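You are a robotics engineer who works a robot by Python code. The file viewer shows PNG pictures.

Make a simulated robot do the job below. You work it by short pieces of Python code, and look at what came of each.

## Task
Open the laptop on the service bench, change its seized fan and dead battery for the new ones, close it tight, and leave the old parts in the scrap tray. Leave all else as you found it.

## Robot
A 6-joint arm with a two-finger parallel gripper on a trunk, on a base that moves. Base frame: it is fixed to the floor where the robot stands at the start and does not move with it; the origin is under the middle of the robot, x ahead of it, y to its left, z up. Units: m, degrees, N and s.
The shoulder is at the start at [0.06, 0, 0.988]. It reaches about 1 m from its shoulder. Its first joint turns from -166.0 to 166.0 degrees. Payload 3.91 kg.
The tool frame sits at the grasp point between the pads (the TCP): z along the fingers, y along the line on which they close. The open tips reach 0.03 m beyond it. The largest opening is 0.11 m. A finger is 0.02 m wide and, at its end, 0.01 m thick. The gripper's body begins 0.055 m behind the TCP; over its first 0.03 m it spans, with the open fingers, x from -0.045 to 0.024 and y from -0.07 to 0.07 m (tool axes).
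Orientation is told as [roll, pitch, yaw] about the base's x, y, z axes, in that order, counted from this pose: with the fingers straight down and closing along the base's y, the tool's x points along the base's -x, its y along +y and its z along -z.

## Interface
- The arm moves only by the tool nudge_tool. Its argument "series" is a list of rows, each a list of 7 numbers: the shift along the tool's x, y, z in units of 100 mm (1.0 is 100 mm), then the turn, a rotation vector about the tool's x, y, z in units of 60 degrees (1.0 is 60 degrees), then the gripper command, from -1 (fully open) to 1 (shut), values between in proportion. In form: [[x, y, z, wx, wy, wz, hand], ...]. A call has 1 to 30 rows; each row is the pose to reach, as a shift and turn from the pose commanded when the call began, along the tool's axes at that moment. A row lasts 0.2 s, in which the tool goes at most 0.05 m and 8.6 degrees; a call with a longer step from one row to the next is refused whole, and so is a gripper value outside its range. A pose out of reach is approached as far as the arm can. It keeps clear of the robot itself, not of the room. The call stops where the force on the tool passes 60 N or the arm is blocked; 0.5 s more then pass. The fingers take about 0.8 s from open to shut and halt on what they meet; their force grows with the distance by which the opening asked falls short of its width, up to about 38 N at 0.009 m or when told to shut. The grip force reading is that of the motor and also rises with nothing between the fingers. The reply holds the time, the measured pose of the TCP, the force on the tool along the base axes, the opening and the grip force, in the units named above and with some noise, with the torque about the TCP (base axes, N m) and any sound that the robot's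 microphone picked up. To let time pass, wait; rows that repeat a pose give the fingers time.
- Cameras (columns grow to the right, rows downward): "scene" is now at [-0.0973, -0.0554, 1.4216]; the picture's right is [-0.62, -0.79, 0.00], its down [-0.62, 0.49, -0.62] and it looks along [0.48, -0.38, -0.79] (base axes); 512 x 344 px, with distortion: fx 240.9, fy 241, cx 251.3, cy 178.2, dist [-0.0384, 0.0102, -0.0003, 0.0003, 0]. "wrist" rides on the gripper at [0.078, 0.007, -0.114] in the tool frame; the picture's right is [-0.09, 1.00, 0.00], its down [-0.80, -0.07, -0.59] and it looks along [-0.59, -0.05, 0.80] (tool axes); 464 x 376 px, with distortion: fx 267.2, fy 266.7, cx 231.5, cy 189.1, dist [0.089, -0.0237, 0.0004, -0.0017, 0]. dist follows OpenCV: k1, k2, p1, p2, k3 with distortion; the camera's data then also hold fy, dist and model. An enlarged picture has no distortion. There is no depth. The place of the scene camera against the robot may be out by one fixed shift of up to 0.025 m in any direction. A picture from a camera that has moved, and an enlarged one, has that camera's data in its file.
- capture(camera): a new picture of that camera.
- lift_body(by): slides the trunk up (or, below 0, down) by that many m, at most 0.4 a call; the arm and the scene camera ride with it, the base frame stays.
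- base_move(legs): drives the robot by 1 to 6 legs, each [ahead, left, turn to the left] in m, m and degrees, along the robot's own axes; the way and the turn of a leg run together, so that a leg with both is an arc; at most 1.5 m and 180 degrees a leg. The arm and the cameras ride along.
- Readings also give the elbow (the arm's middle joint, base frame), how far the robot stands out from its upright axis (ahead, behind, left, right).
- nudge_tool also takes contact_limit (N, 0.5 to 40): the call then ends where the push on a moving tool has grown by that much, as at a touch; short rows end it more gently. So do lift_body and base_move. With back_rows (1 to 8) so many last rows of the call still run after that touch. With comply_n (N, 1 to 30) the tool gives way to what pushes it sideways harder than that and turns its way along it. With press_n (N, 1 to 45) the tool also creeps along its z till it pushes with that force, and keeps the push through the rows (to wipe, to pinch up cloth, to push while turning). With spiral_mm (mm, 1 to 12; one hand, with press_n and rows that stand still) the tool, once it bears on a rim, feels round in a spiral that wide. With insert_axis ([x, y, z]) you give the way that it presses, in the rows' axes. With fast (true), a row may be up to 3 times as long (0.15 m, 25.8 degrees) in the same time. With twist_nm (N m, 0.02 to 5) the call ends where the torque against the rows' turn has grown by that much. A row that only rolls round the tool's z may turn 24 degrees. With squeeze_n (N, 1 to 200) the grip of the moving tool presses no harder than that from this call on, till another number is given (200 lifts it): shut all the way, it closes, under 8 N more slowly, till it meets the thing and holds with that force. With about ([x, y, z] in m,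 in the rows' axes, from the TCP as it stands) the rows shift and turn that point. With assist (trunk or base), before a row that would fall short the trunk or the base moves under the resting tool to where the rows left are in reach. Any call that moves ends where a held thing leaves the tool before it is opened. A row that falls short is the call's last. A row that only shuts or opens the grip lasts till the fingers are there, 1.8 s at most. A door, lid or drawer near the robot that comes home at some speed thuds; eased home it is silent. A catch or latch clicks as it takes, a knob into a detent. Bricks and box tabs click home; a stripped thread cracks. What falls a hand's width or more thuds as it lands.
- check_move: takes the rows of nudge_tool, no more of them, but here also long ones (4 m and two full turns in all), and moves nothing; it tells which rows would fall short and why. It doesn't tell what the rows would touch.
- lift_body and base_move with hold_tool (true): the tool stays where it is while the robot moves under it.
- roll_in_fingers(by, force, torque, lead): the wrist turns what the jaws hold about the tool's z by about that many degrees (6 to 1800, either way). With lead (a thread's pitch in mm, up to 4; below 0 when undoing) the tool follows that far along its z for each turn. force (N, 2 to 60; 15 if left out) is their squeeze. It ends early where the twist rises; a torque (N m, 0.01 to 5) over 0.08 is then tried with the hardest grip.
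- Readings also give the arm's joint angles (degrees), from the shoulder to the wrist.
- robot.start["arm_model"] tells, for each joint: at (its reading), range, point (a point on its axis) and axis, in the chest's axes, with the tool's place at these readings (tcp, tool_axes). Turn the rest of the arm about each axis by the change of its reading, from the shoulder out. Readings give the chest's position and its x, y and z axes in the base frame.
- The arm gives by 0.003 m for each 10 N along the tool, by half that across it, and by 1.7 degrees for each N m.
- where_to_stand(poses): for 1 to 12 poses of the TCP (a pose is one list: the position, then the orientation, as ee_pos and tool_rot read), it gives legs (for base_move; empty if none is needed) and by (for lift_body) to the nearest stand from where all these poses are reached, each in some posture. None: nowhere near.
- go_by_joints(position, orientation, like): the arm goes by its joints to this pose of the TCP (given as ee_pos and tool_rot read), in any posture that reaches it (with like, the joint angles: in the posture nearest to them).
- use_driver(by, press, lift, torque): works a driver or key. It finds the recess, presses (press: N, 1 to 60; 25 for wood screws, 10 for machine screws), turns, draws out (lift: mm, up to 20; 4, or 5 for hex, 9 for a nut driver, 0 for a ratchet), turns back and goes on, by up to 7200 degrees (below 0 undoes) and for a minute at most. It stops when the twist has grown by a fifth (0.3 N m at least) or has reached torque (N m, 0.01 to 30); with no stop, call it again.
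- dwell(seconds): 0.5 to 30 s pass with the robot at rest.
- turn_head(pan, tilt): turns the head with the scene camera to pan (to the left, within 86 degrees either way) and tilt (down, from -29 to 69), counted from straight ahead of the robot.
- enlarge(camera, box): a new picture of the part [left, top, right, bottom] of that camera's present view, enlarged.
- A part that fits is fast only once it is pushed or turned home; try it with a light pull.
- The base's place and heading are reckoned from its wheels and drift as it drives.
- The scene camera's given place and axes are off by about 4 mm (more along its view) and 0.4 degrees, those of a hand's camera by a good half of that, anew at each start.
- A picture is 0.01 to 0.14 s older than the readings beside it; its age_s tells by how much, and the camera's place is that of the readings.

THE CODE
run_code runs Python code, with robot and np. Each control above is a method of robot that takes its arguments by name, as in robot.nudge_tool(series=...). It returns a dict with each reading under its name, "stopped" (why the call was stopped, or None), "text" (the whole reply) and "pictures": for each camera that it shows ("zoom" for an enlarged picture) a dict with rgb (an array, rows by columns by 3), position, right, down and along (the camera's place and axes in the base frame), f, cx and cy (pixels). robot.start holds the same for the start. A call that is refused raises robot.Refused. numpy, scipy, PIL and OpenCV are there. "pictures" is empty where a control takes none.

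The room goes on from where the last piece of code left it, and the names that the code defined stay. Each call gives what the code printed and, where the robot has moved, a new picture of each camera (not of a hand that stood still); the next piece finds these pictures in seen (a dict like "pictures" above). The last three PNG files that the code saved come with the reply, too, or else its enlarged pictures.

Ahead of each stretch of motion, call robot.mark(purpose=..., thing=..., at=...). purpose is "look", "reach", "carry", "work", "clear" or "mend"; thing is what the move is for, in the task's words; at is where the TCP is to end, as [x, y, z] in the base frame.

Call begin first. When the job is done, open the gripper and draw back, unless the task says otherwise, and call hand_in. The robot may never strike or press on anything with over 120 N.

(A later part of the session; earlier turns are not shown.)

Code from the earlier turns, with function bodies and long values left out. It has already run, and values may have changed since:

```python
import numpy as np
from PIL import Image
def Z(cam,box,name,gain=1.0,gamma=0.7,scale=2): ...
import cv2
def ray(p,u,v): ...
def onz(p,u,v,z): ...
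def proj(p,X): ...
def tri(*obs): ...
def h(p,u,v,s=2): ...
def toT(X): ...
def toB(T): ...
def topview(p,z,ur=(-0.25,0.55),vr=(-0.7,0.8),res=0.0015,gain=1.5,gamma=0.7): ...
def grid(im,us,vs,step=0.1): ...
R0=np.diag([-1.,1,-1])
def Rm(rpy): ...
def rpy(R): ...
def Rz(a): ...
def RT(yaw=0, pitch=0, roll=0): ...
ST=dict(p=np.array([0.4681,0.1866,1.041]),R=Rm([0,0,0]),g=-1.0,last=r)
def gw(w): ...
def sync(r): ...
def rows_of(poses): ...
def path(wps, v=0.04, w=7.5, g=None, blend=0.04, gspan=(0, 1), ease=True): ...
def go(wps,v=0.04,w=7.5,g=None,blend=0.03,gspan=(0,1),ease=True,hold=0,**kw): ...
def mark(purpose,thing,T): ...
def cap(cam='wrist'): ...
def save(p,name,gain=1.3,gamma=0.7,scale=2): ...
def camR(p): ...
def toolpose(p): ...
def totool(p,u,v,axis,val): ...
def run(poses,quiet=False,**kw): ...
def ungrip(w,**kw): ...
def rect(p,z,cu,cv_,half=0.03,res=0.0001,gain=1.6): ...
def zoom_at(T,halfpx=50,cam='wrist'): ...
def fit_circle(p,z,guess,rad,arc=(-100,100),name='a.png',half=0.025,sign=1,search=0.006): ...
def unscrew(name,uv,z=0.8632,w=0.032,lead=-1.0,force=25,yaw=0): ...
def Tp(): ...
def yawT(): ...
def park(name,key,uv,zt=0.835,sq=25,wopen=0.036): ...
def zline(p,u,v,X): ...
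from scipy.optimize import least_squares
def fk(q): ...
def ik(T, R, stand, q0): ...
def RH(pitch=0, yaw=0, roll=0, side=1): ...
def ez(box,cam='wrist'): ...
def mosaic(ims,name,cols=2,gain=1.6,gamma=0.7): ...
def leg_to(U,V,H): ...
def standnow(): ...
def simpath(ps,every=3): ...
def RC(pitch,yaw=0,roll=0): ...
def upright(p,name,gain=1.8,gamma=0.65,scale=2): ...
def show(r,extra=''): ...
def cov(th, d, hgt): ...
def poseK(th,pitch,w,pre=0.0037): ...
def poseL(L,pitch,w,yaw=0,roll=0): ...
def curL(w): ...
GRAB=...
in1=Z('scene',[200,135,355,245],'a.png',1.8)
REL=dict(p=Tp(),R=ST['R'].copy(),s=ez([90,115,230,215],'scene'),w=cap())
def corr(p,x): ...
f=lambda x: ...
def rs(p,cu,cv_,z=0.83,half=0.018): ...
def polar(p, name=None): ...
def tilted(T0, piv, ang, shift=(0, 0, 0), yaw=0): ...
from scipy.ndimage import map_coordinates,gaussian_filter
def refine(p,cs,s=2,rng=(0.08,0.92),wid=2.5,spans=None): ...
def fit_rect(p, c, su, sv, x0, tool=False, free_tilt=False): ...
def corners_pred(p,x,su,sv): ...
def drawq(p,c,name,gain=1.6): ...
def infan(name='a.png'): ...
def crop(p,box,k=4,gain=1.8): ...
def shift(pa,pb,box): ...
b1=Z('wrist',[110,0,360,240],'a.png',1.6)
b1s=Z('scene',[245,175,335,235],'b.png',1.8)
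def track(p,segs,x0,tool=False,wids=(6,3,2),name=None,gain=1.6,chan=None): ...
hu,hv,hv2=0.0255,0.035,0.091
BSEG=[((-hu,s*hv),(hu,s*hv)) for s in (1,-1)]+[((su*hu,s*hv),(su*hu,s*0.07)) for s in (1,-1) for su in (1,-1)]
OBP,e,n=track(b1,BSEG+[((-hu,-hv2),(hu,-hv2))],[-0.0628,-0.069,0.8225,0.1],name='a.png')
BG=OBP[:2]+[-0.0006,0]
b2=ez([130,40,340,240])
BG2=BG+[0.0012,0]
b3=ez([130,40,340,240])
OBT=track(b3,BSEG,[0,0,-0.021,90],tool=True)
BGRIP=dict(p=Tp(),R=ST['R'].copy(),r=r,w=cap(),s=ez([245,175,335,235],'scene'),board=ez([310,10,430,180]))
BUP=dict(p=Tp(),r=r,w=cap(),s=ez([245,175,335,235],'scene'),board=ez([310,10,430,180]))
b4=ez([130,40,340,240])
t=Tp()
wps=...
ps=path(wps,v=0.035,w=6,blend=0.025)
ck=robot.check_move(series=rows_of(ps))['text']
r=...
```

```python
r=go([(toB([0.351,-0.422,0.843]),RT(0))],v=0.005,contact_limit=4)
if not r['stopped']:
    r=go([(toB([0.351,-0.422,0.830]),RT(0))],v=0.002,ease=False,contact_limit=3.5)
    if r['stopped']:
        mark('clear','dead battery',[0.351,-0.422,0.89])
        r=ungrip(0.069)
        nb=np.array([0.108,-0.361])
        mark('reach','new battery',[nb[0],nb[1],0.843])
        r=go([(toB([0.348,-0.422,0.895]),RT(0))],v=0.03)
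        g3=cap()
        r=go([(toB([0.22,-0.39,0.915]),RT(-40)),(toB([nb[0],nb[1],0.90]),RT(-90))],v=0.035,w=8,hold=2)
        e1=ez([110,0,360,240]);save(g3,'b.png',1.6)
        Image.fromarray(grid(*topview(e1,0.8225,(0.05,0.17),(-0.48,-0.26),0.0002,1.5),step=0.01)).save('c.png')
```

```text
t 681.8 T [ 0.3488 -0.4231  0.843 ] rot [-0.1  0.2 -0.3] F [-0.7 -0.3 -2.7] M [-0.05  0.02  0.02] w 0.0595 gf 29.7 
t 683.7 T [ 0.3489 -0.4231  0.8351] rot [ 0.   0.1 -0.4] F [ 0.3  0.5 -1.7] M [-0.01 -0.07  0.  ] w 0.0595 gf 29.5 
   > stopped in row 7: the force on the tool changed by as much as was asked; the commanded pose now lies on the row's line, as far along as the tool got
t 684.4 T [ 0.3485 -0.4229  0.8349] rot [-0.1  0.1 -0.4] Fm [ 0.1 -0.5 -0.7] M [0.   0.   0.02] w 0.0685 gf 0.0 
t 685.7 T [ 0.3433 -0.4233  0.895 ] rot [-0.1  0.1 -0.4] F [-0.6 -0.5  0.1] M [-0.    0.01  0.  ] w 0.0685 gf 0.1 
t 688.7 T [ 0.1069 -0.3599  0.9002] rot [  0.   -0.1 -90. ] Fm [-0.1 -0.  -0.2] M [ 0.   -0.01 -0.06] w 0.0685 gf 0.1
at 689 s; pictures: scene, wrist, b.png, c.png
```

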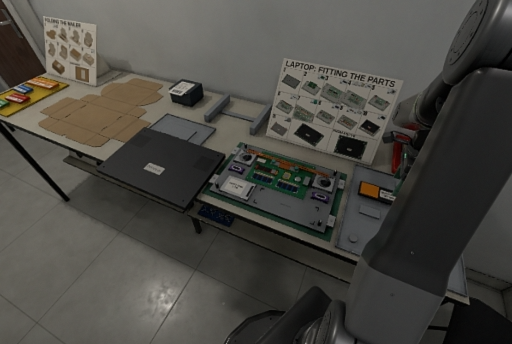

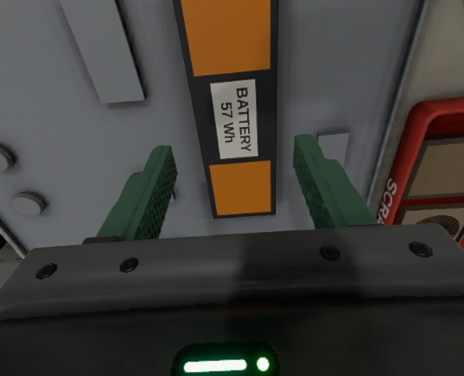

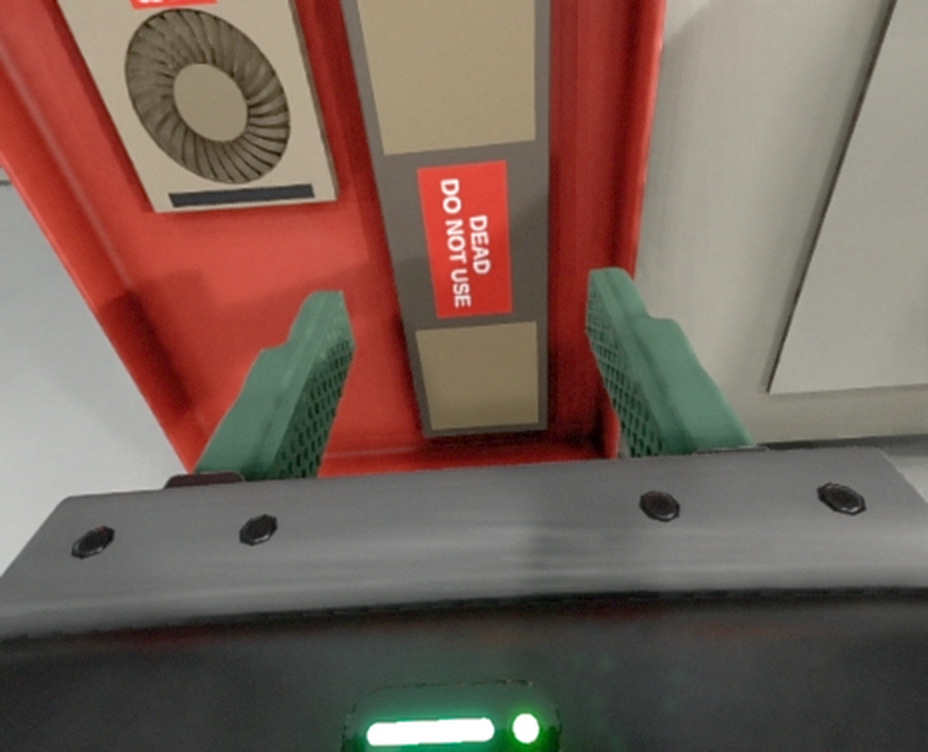

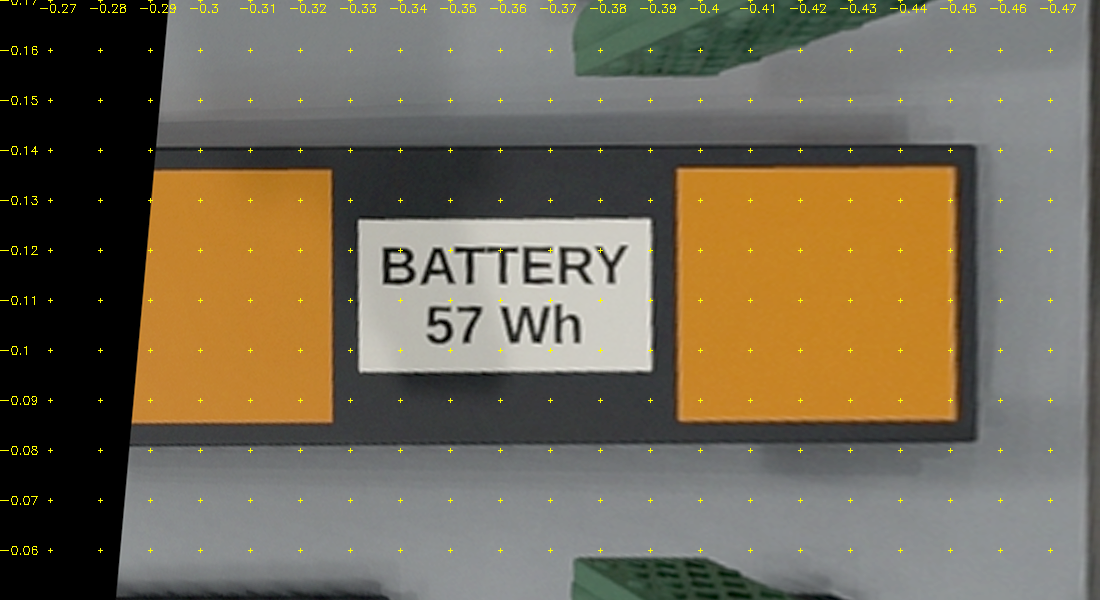

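```python
NBP,e,n=track(e1,BSEG+[((-hu,-hv2),(hu,-hv2))],[0.111,-0.361,0.821,0.2]);print(NBP,e,n,toT(toolpose(e1)[0]),Tp())
G=NBP[:2]+[-0.0003,0]
r=go([(toB([*G,NBP[2]+0.030]),RT(-90))],v=0.018,hold=2)
e2=ez([130,40,340,240]);x,e,n=track(e2,BSEG,[0,0,-0.031,90],tool=True,wids=(10,5,2),name='a.png');print(x,e,n)
d=x[:3]-OBT[0][:3];print(d)
if e<0.3 and n>50 and np.abs(d[:2]).max()<0.004:
    dT=Rz(-90)@d;t=Tp()+dT;yw=-90+(x[3]-OBT[0][3]);print(t,yw)
    r=go([(toB(t),RT(yw))],v=0.004,hold=1,contact_limit=4)
    r=run([(ST['p'],ST['R'],1.0)]*4,squeeze_n=32)
    e3=ez([130,40,340,240]);NBT=track(e3,BSEG,[0,0,-0.021,90],tool=True,name='b.png');print(NBT,OBT)
```

```text
[ 0.111  -0.3617  0.8206  0.1965] 0.1 98 [ 0.1082 -0.36    0.8997] [ 0.108 -0.361  0.9  ]
t 690.3 T [ 0.1096 -0.3607  0.8518] rot [  0.   -0.1 -90. ] Fm [0.1 0.1 0.1] M [ 0.04 -0.01  0.02] w 0.0685 gf 0.0 
[ 0.      0.0002 -0.031  90.2288] 0.1 74
[ 0.0002 -0.0001 -0.0105]
[ 0.1106 -0.3619  0.8401] -90.14664010404549
t 691.7 T [ 0.1097 -0.3632  0.8412] rot [  0.    0.  -90.4] F [-1.  -0.3 -0.4] M [ 0.01  0.   -0.02] w 0.0685 gf 0.1 
t 693.3 T [ 0.1087 -0.3624  0.8411] rot [ -0.1   0.  -90.3] Fm [-0.5  0.7  1.4] M [-0.03 -0.03 -0.05] w 0.0597 gf 29.9 
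(array([-0.0002,  0.0003, -0.0195, 90.6709]), 0.09, 68) (array([-0.0001,  0.0003, -0.0205, 90.3754]), 0.11, 68)
at 693 s; pictures: scene, wrist, a.png, b.png
```

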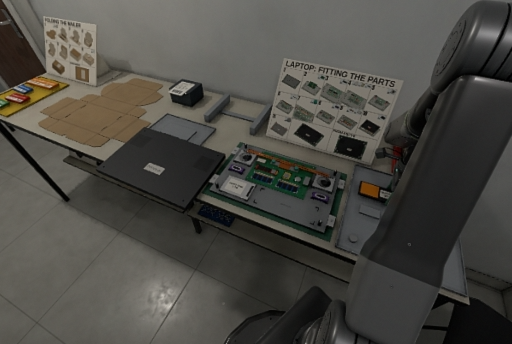

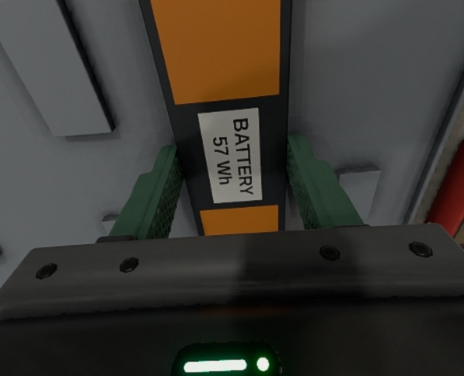

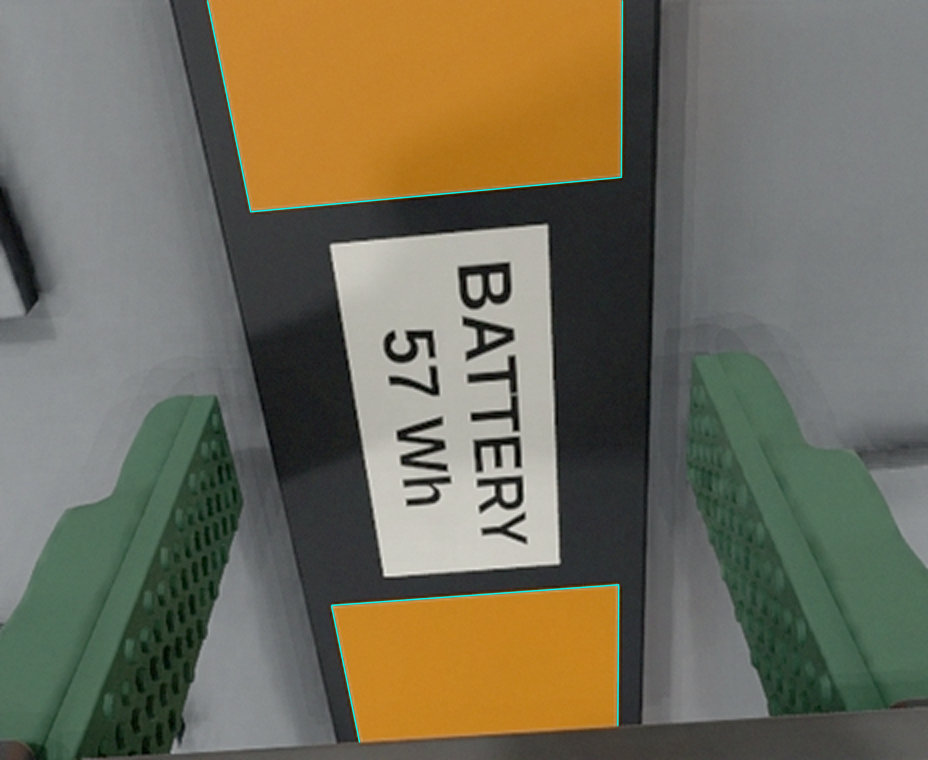

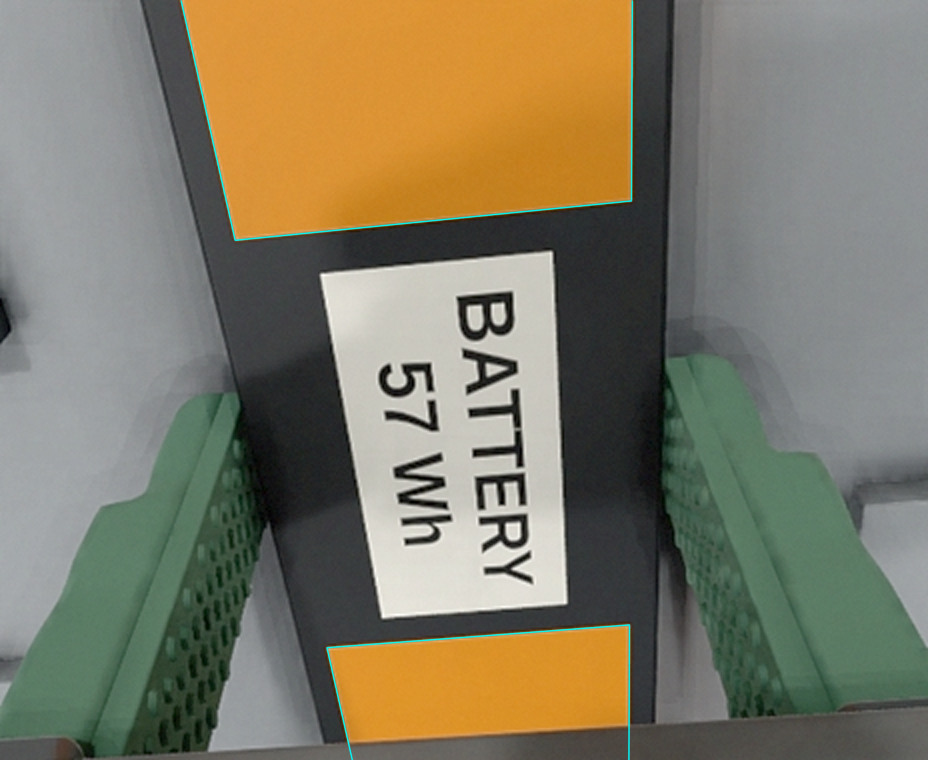

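```python
mark('carry','new battery',[BGRIP['p'][0],BGRIP['p'][1],0.841])
t=Tp();bu=BUP['p']
wps=[(toB([t[0],t[1],0.895]),None),(toB([0.0,-0.16,0.905]),RT(-89.8)),(toB([bu[0],bu[1],0.885]),RT(-89.8)),(toB(bu),RT(-89.8))]
r=go(wps,v=0.03,blend=0.02,hold=2)
e4=ez([130,40,340,240]);NBT=track(e4,BSEG,[0,0,-0.021,90],tool=True);print(NBT)
def reg(pa,pb,z,box,res=0.0002):
    # pose of the scene in the tool-aligned frame in b relative to a, from patches on the plane z
    A=topview(pa,z,box[0],box[1],res,1.5)[0];B=topview(pb,z,box[0],box[1],res,1.5)[0]
    a=cv2.cvtColor(A,cv2.COLOR_RGB2GRAY).astype('f4');b=cv2.cvtColor(B,cv2.COLOR_RGB2GRAY).astype('f4')
    M=np.eye(2,3,dtype='f4');mask=((a>0)&(b>0)).astype('uint8');mask=cv2.erode(mask,np.ones((25,25),'uint8'))
    cc,M=cv2.findTransformECC(a,b,M,cv2.MOTION_EUCLIDEAN,(3,200,1e-6),mask,5);c=np.array([a.shape[1]/2,a.shape[0]/2]);dd=M[:,:2]@c+M[:,2]-c
    return np.array([-dd[1]*res,-dd[0]*res]),-np.degrees(np.arctan2(M[1,0],M[0,0])),cc,A,B
e4b=ez([310,10,430,180])
for nm,ref in (('up',BUP),('grip',BGRIP)):
    dd,dy,cc,A,B=reg(ref['board'],e4b,0.822,((-0.012,0.03),(-0.075,-0.012)))
    pa,Ra=toolpose(ref['board']);pb,Rb=toolpose(e4b)
    print(nm,'scene shift',dd,dy,cc,'tool diff',toT(pb)-toT(pa),(rpy(Rb)-rpy(Ra)).round(2),'true tool diff',(toT(pb)-toT(pa))[:2]-dd)
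e4s=ez([245,175,335,235],'scene');mosaic([BUP['s'],e4s],'a.png',gain=1.8);mosaic([A,B],'b.png')
```

```text
t 697.3 T [-0.0632 -0.0698  0.8541] rot [ -0.3   0.3 -90. ] Fm [ 0.3 -0.3 -2.7] M [ 0.    0.02 -0.02] w 0.0597 gf 29.6 
(array([-0.0002,  0.0003, -0.0195, 90.6671]), 0.08, 68)
up scene shift [0.0011 0.0005] 0.048365317 0.997899179549947 tool diff [ 0.0008  0.0003 -0.0002] [-0.18  0.47  0.2 ] true tool diff [-0.0004 -0.0002]
grip scene shift [0.0004 0.    ] 0.07037644 0.9971806141163351 tool diff [ 0.0002 -0.0007  0.0109] [-0.36  0.39  0.2 ] true tool diff [-0.0002 -0.0007]
at 697 s; pictures: scene, wrist, a.png, b.png
```

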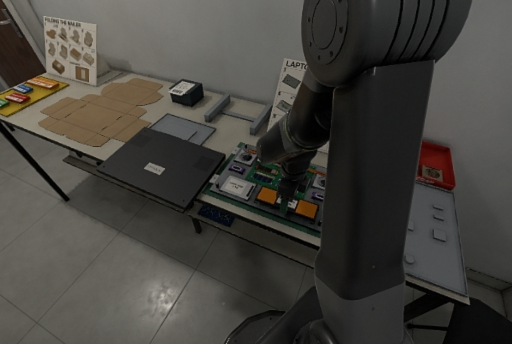

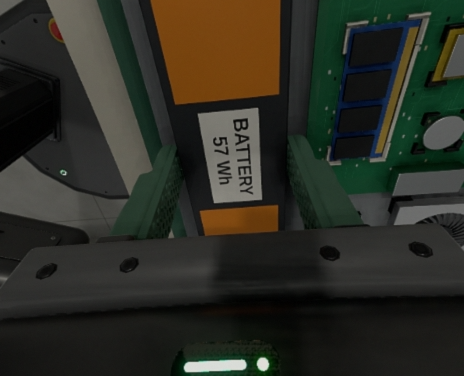

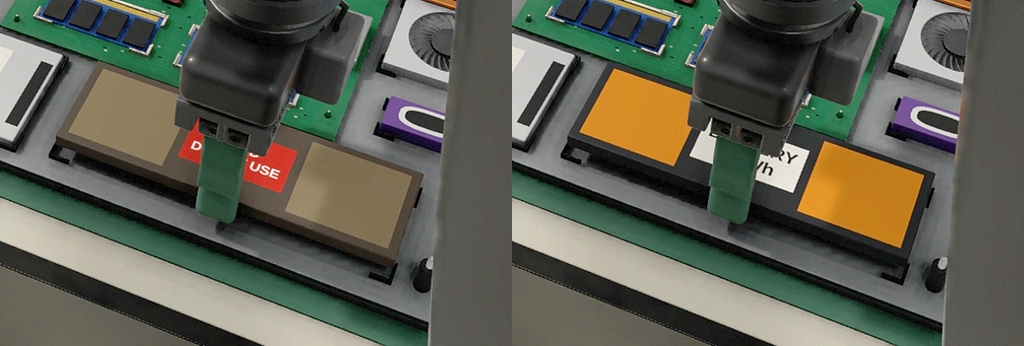

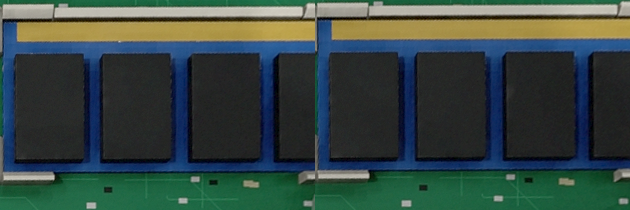

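```python
bg=BGRIP['p']
r=go([(toB([bg[0]+0.0002,bg[1]+0.0005,0.848]),RT(-90.2)),(toB([bg[0]+0.0002,bg[1]+0.0005,0.8385]),RT(-90.2))],v=0.0015,ease=False,blend=0,contact_limit=6,hold=2);print(Tp())
e5s=ez([245,175,335,235],'scene');mosaic([BGRIP['s'],e5s],'a.png',gain=1.8)
e5b=ez([310,10,430,180]);dd,dy,cc,A,B=reg(BGRIP['board'],e5b,0.822,((-0.012,0.03),(-0.075,-0.012)));pa,Ra=toolpose(BGRIP['board']);pb,Rb=toolpose(e5b);print(dd,dy,toT(pb)-toT(pa))
mosaic([crop(BGRIP['s'],(35,120,125,180),5),crop(e5s,(35,120,125,180),5),crop(BGRIP['s'],(345,235,435,295),5),crop(e5s,(345,235,435,295),5)],'b.png')
```

```text
t 700.0 T [-0.0629 -0.0688  0.8433] rot [ -0.2  -0.1 -90.4] F [ 0.2 -1.3 -1.6] M [ 0.01  0.   -0.01] w 0.0597 gf 29.7 
   > stopped in row 11: the force on the tool changed by as much as was asked; the commanded pose now lies on the row's line, as far along as the tool got
[-0.0621 -0.0691  0.8433]
[-0.0014  0.0003] -0.18517777 [-0.0002  0.0001 -0.0021]
at 700 s; pictures: scene, wrist, a.png, b.png
```

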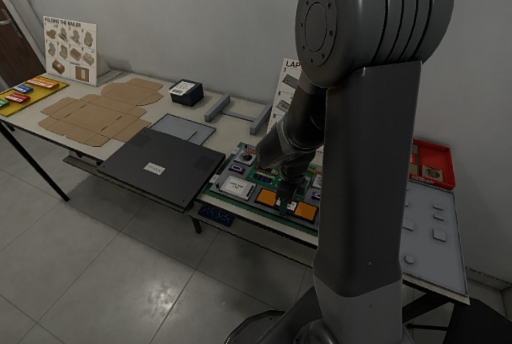

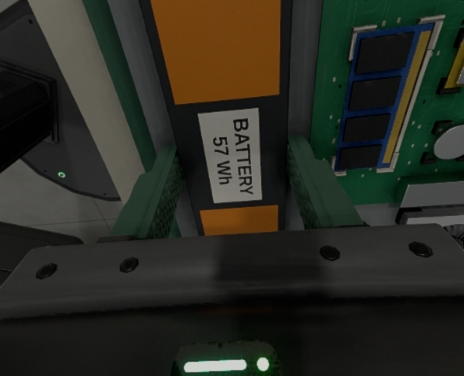

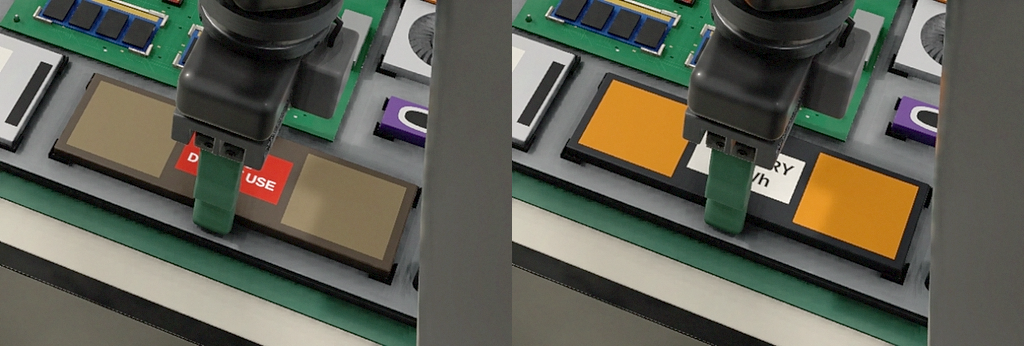

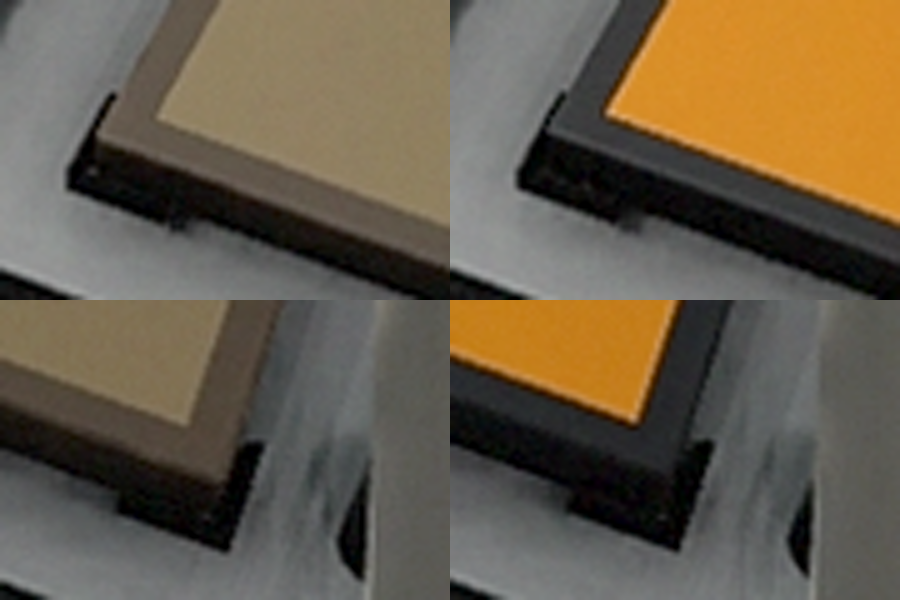

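```python
t=Tp();mark('work','new battery',t)
r=run([(toB(t+[0,0,-0.0015]),ST['R'],1.0),(toB(t+[0,0,-0.003]),ST['R'],1.0)]+[(toB(t+[0,0,-0.003]),ST['R'],1.0)]*2)
mark('clear','new battery',[t[0],t[1],0.905])
r=run([(toB(t+[-0.0003,0,-0.0005]),ST['R'],gw(0.066))]*3)
r=go([(toB([t[0]-0.001,t[1],0.86]),None),(toB([-0.066,-0.067,0.905]),RT(-90))],v=0.015,blend=0.004,hold=2)
e6=ez([110,0,360,240]);print(track(e6,BSEG+[((-hu,-hv2),(hu,-hv2))],OBP)[0],OBP)
e6s=ez([245,175,335,235],'scene')
mosaic([b1s,e6s],'a.png',gain=1.8)
mosaic([crop(b1,(170,290,330,360),4),crop(e6,(170,290,330,360),4)],'b.png',cols=1)
print('left end',shift(b1s,e6s,(45,130,70,168)),'post',shift(b1s,e6s,(408,250,445,298)))
mosaic([crop(b1s,(35,60,135,180),4),crop(e6s,(35,60,135,180),4),crop(b1s,(345,175,445,295),4),crop(e6s,(345,175,445,295),4)],'c.png')
```

```text
t 700.9 T [-0.0629 -0.0688  0.8433] rot [ -0.1  -0.1 -90.3] Fm [ 1.3 -1.2  4.5] M [-0.01  0.1   0.13] w 0.0597 gf 30.0 
t 702.7 T [-0.0628 -0.0692  0.8433] rot [  0.   -0.1 -90.3] Fm [-1.4  0.   1.4] M [ 0.05 -0.08  0.  ] w 0.0656 gf 0.1 
t 704.4 T [-0.0678 -0.0665  0.9042] rot [ -0.1  -0.2 -90.3] Fm [0.  0.2 0.2] M [-0.02  0.02 -0.02] w 0.0656 gf 0.0 
[-0.0612 -0.0692  0.8218  0.1383] [-0.0629 -0.0696  0.8223  0.1553]
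left end [-0.18 -0.16  0.94] post [0.06 0.   1.  ]
at 704 s; pictures: scene, wrist, a.png, b.png, c.png
```

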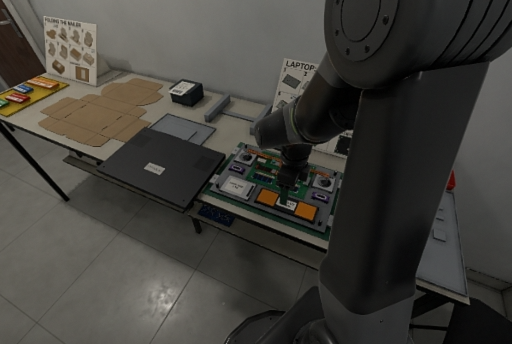

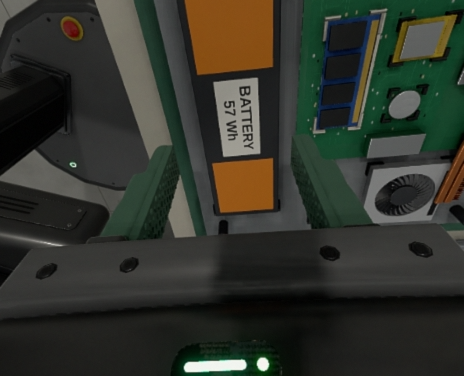

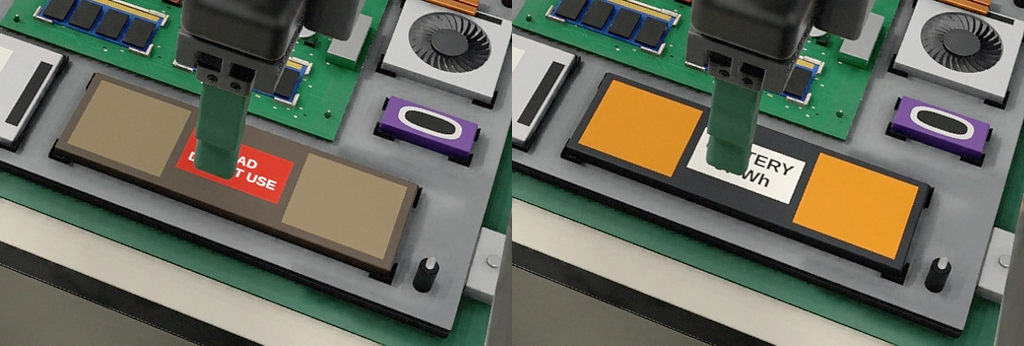

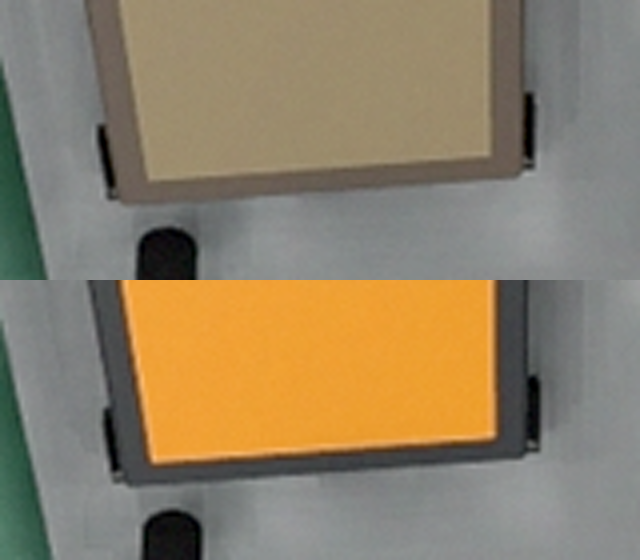

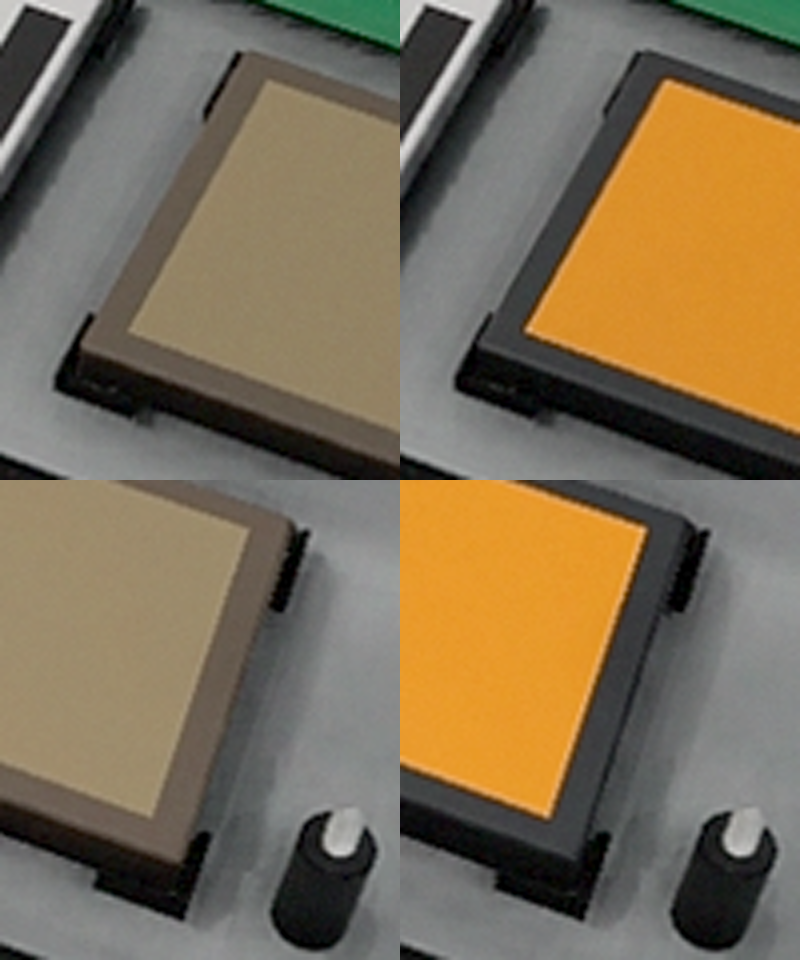

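```python
mark('reach','laptop cover',[-0.192,0.405,0.8145])
wps=[(toB([-0.10,0.05,0.96]),RT(-40,-10)),(toB([-0.17,0.24,0.97]),RT(30,-30)),(toB([-0.255,0.39,0.90]),RC(-15)),(toB([-0.255,0.405,0.8135]),RC(2,0,1))]
ps=path(wps,v=0.04,w=8,g=gw(0.038));print(len(ps));simpath(ps,4)
ck=robot.check_move(series=rows_of(ps[:30]))['text'];print(ck)
if ck.startswith('every row') and len(ps)<=29:
    r=run(ps+[ps[-1]])
    fin=Z('scene',[200,135,355,245],'a.png',1.8)
    cs2=ez([90,115,230,215],'scene');mosaic([REL['s2'],cs2],'b.png',gain=2)
    print('cover holes',shift(REL['s2'],cs2,(50,165,80,190)),shift(REL['s2'],cs2,(445,130,475,155)),shift(REL['s2'],cs2,(325,280,360,305)),'post',shift(REL['s2'],cs2,(445,228,470,255)))
    scr=Z('scene',[380,125,470,200],'c.png',1.8)
```

```text
30
0 [-0.068 -0.06   0.908] [-69.  29.   0. 103.  -1.  48. 131.] 0.0 elb [-0.28 -0.17  1.39] wr [-0.07 -0.06  1.11]
4 [-0.088  0.01   0.941] [-80.  29.   0.  97.  -8.  56. 117.] 0.0 elb [-0.31 -0.15  1.39] wr [-0.1   0.03  1.14]
8 [-0.114  0.087  0.962] [-91.  30.   0.  93. -17.  56. 102.] 0.0 elb [-0.33 -0.13  1.39] wr [-0.16  0.1   1.16]
12 [-0.144  0.17   0.966] [-100.   33.    0.   92.  -28.   48.   89.] 0.0 elb [-0.35 -0.1   1.38] wr [-0.22  0.15  1.16]
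16 [-0.175  0.248  0.965] [-106.   37.    0.   89.  -39.   43.   75.] 0.0 elb [-0.37 -0.07  1.36] wr [-0.27  0.2   1.14]
20 [-0.207  0.305  0.94 ] [-114.   51.    0.   77.  -53.   63.   66.] 0.0 elb [-0.4   0.01  1.3 ] wr [-0.35  0.3   1.08]
24 [-0.239  0.361  0.913] [-119.   65.    0.   64.  -67.   79.   50.] 0.0 elb [-0.43  0.08  1.22] wr [-0.42  0.37  1.  ]
28 [-0.255  0.402  0.829] [-120.   85.    0.   49.  -86.   93.   45.] 0.0 elb [-0.44  0.14  1.07] wr [-0.46  0.4   0.83]
29 [-0.255  0.405  0.814] [-120.   89.    0.   46.  -88.   95.   46.] 0.0 elb [-0.44  0.14  1.05] wr [-0.46  0.41  0.81]
every row is in reach
at 704 s; pictures: scene, wrist
```

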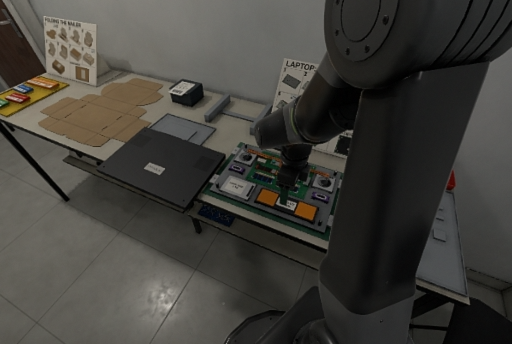

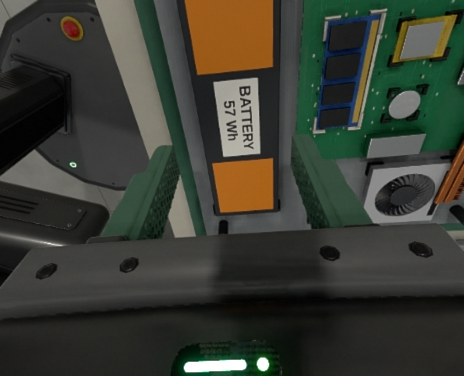

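```python
r=run(ps)
fin=Z('scene',[200,135,355,245],'a.png',1.8)
cs2=ez([90,115,230,215],'scene');mosaic([REL['s2'],cs2],'b.png',gain=2)
print('cover holes',shift(REL['s2'],cs2,(50,165,80,190)),shift(REL['s2'],cs2,(445,130,475,155)),shift(REL['s2'],cs2,(325,280,360,305)),'post',shift(REL['s2'],cs2,(445,228,470,255)))
scr=Z('scene',[380,125,470,200],'c.png',1.8)
```

```text
t 711.4 T [-0.256   0.4049  0.8123] pitch 1.9 yaw -0.3 roll -0.9 F [ 0.1  0.4 -0.4] M [-0.01  0.03 -0.01] w 0.0384 gf 0.0 
cover holes [-0.03 -0.    0.99] [ 0.05 -0.07  0.99] [0.02 0.01 0.98] post [-0.01 -0.02  1.  ]
at 711 s; pictures: scene, wrist, a.png, b.png, c.png
```

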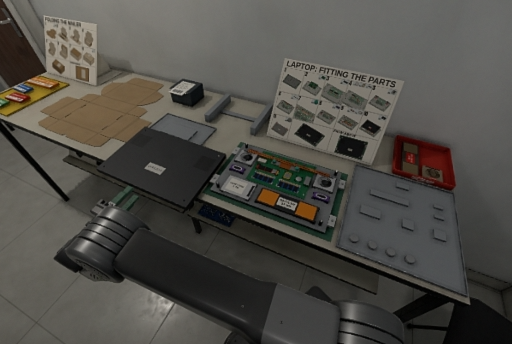

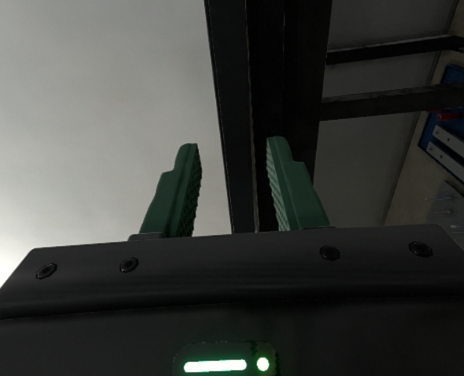

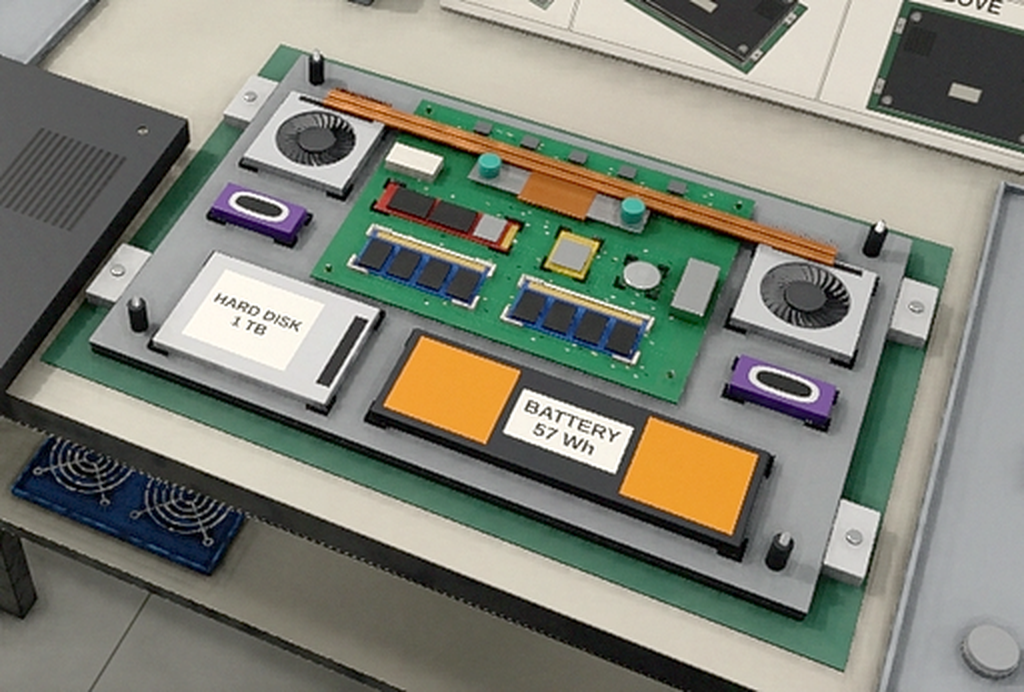

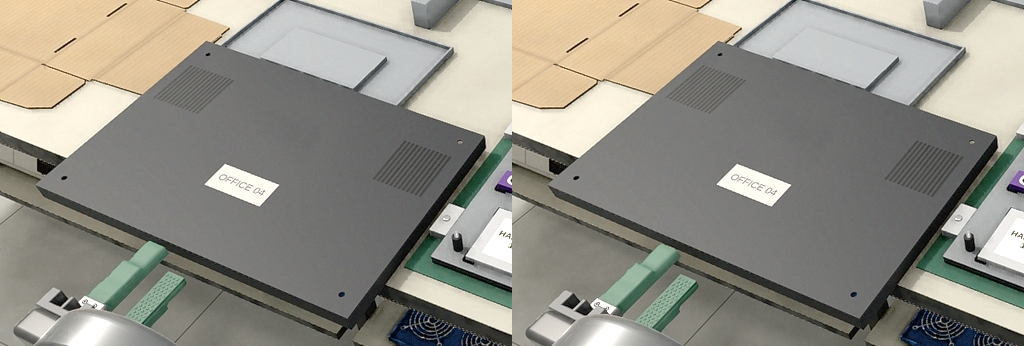

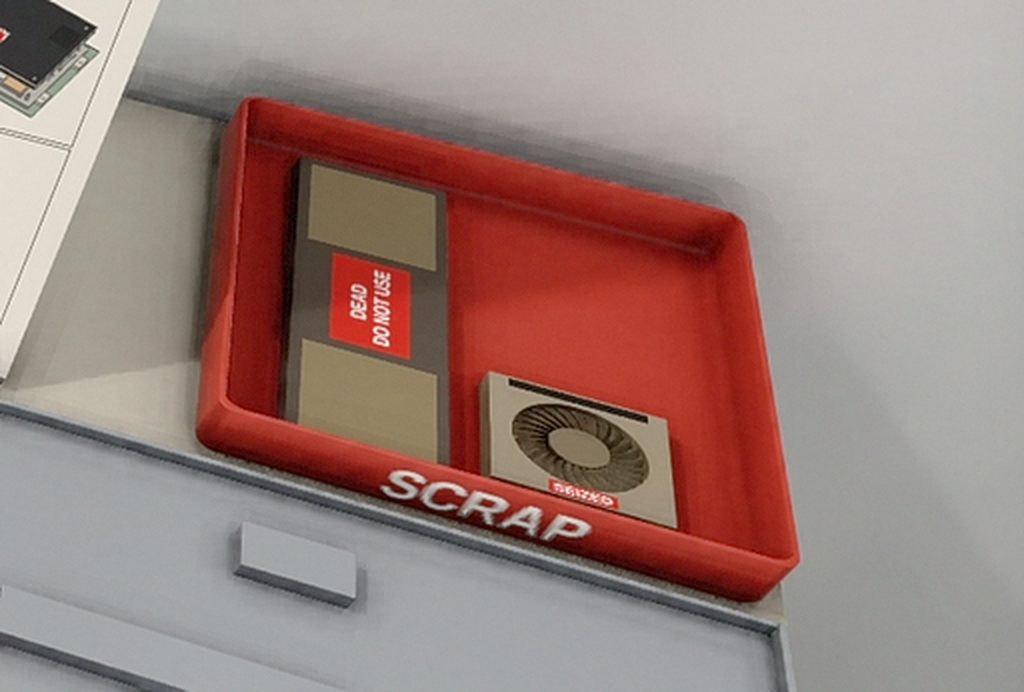

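```python
for n,b in dict(ramL=(170,110,250,158),ramR=(248,135,330,186),ssd=(184,88,264,128),wifi=(270,112,304,144),coin=(308,124,338,152),nutL=(236,74,254,92),nutR=(306,96,326,115),pipeR=(385,112,424,134),hdd=(72,122,196,208),fanR=(362,130,442,186),spkL=(102,88,158,124),spkR=(360,174,422,216),post=(380,262,402,290)).items(): print(n,shift(in1,fin,b))
r=go([(toB([-0.192,0.405,0.814]),RC(2,0,1))],v=0.015,contact_limit=5,hold=1)
if not r['stopped']:
    r=run([(ST['p'],ST['R'],gw(0.026)),(ST['p'],ST['R'],1.0)]+[(ST['p'],ST['R'],1.0)]*3,squeeze_n=200)
    rg=ez([90,115,230,215],'scene');mosaic([REL['s'],rg],'a.png',gain=2)
    print('holes',shift(REL['s'],rg,(50,165,80,190)),shift(REL['s'],rg,(445,130,475,155)),shift(REL['s'],rg,(325,280,360,305)),shift(REL['s'],rg,(195,45,225,65)),'finger',shift(REL['s'],rg,(170,198,222,240)))
    zp=ez([165,90,305,240]);upright(zp,'b.png')
```

```text
ramL [-0.5  -0.54  0.91]
ramR [-0.57 -0.84  0.91]
ssd [-0.49 -0.52  0.91]
wifi [-0.22 -0.57  0.92]
coin [-0.27 -0.61  0.95]
nutL [ 0.04 -0.21  0.95]
nutR [-0.08 -0.14  0.97]
pipeR [-0.48  0.06  0.95]
hdd [-0.01 -0.1   0.99]
fanR [-0.07 -0.08  0.99]
spkL [ 0.03 -0.03  0.99]
spkR [ 0.03 -0.08  0.99]
post [-0.08 -0.19  0.99]
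t 714.3 T [-0.1929  0.4056  0.8129] pitch 1.9 yaw -0.3 roll -0.9 F [0.4 0.5 0.6] M [0.01 0.   0.  ] w 0.0384 gf 0.1 
t 716.1 T [-0.1927  0.4058  0.8128] pitch 2.2 yaw -0.3 roll -0.9 Fm [ 0.  -0.1  0.2] M [ 0.05 -0.11  0.06] w 0.019 gf 38.0 
holes [0.3  0.08 0.97] [0.21 0.12 0.95] [0.07 0.55 0.92] [-0.03 -0.26  0.95] finger [-0.35  0.92  0.99]
at 716 s; pictures: scene, wrist, a.png, b.png
```

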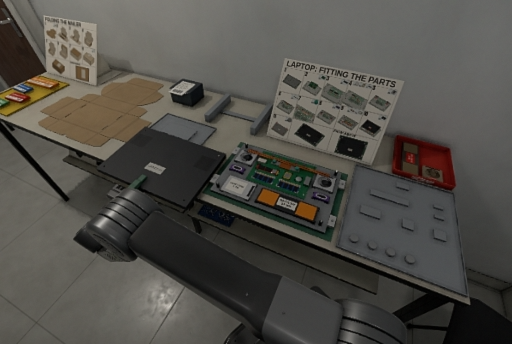

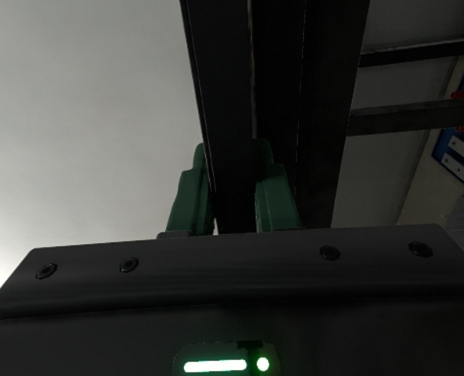

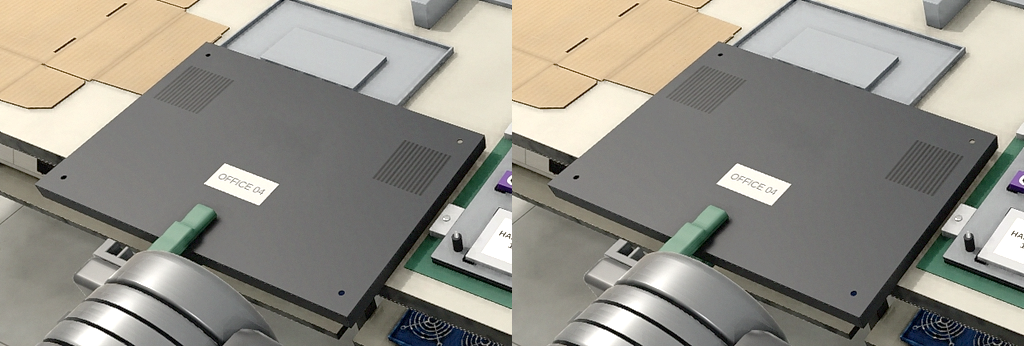

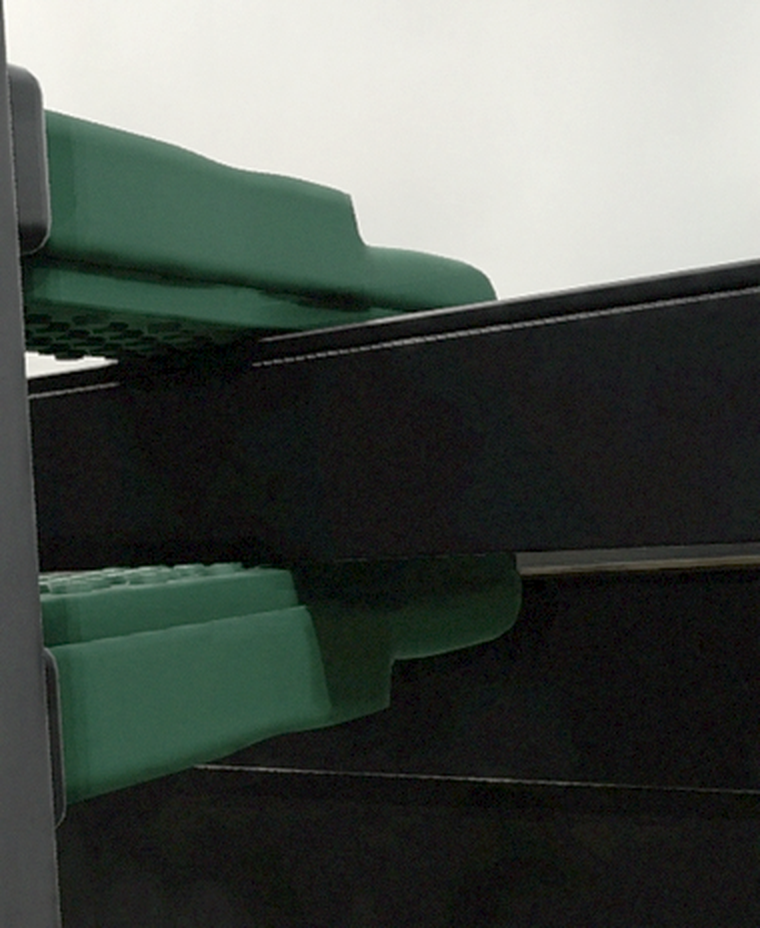

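```python
gp=GRAB['p'];mark('carry','laptop cover',gp)
r=go([(toB([-0.192,0.405,0.835]),None)],v=0.008,hold=1)
if not r['stopped']:
    wps=[(toB([-0.192,0.405,0.875]),RC(2)),(toB([-0.192,0.36,0.90]),RC(2)),(toB([-0.13,0.08,0.92]),RC(2)),(toB([-0.095,-0.006,0.922]),RC(-2)),(toB([gp[0]-0.0005,gp[1],0.905]),RC(-10.5)),(toB([gp[0]-0.0005,gp[1],gp[2]+0.012]),RC(-10.5))]
    ps=path(wps,v=0.025,w=2.5,blend=0.02);print(len(ps))
    r=run(ps+[ps[-1]]*2)
    hv1=dict(FR=ez([320,160,360,190],'scene'),NL=ez([200,162,236,192],'scene'),NR=ez([310,200,346,230],'scene'))
    mosaic([GRAB['FR'],hv1['FR'],GRAB['NL'],hv1['NL'],GRAB['NR'],hv1['NR']],'a.png',gain=2.2)
    zp=ez([165,90,305,240]);upright(zp,'b.png')
```

```text
t 717.4 T [-0.1909  0.4058  0.8345] pitch 1.9 yaw -0.3 roll -1.0 F [ 0.  -0.5 -3.3] M [-0.01  0.27 -0.01] w 0.0188 gf 38.0 
25
t 722.9 T [-0.0902 -0.0043  0.8842] pitch -10.6 yaw -0.4 roll -0.1 Fm [-0.1 -0.2 -2.8] M [-0.02  0.26  0.01] w 0.0187 gf 38.3
at 723 s; pictures: scene, wrist, a.png, b.png
```

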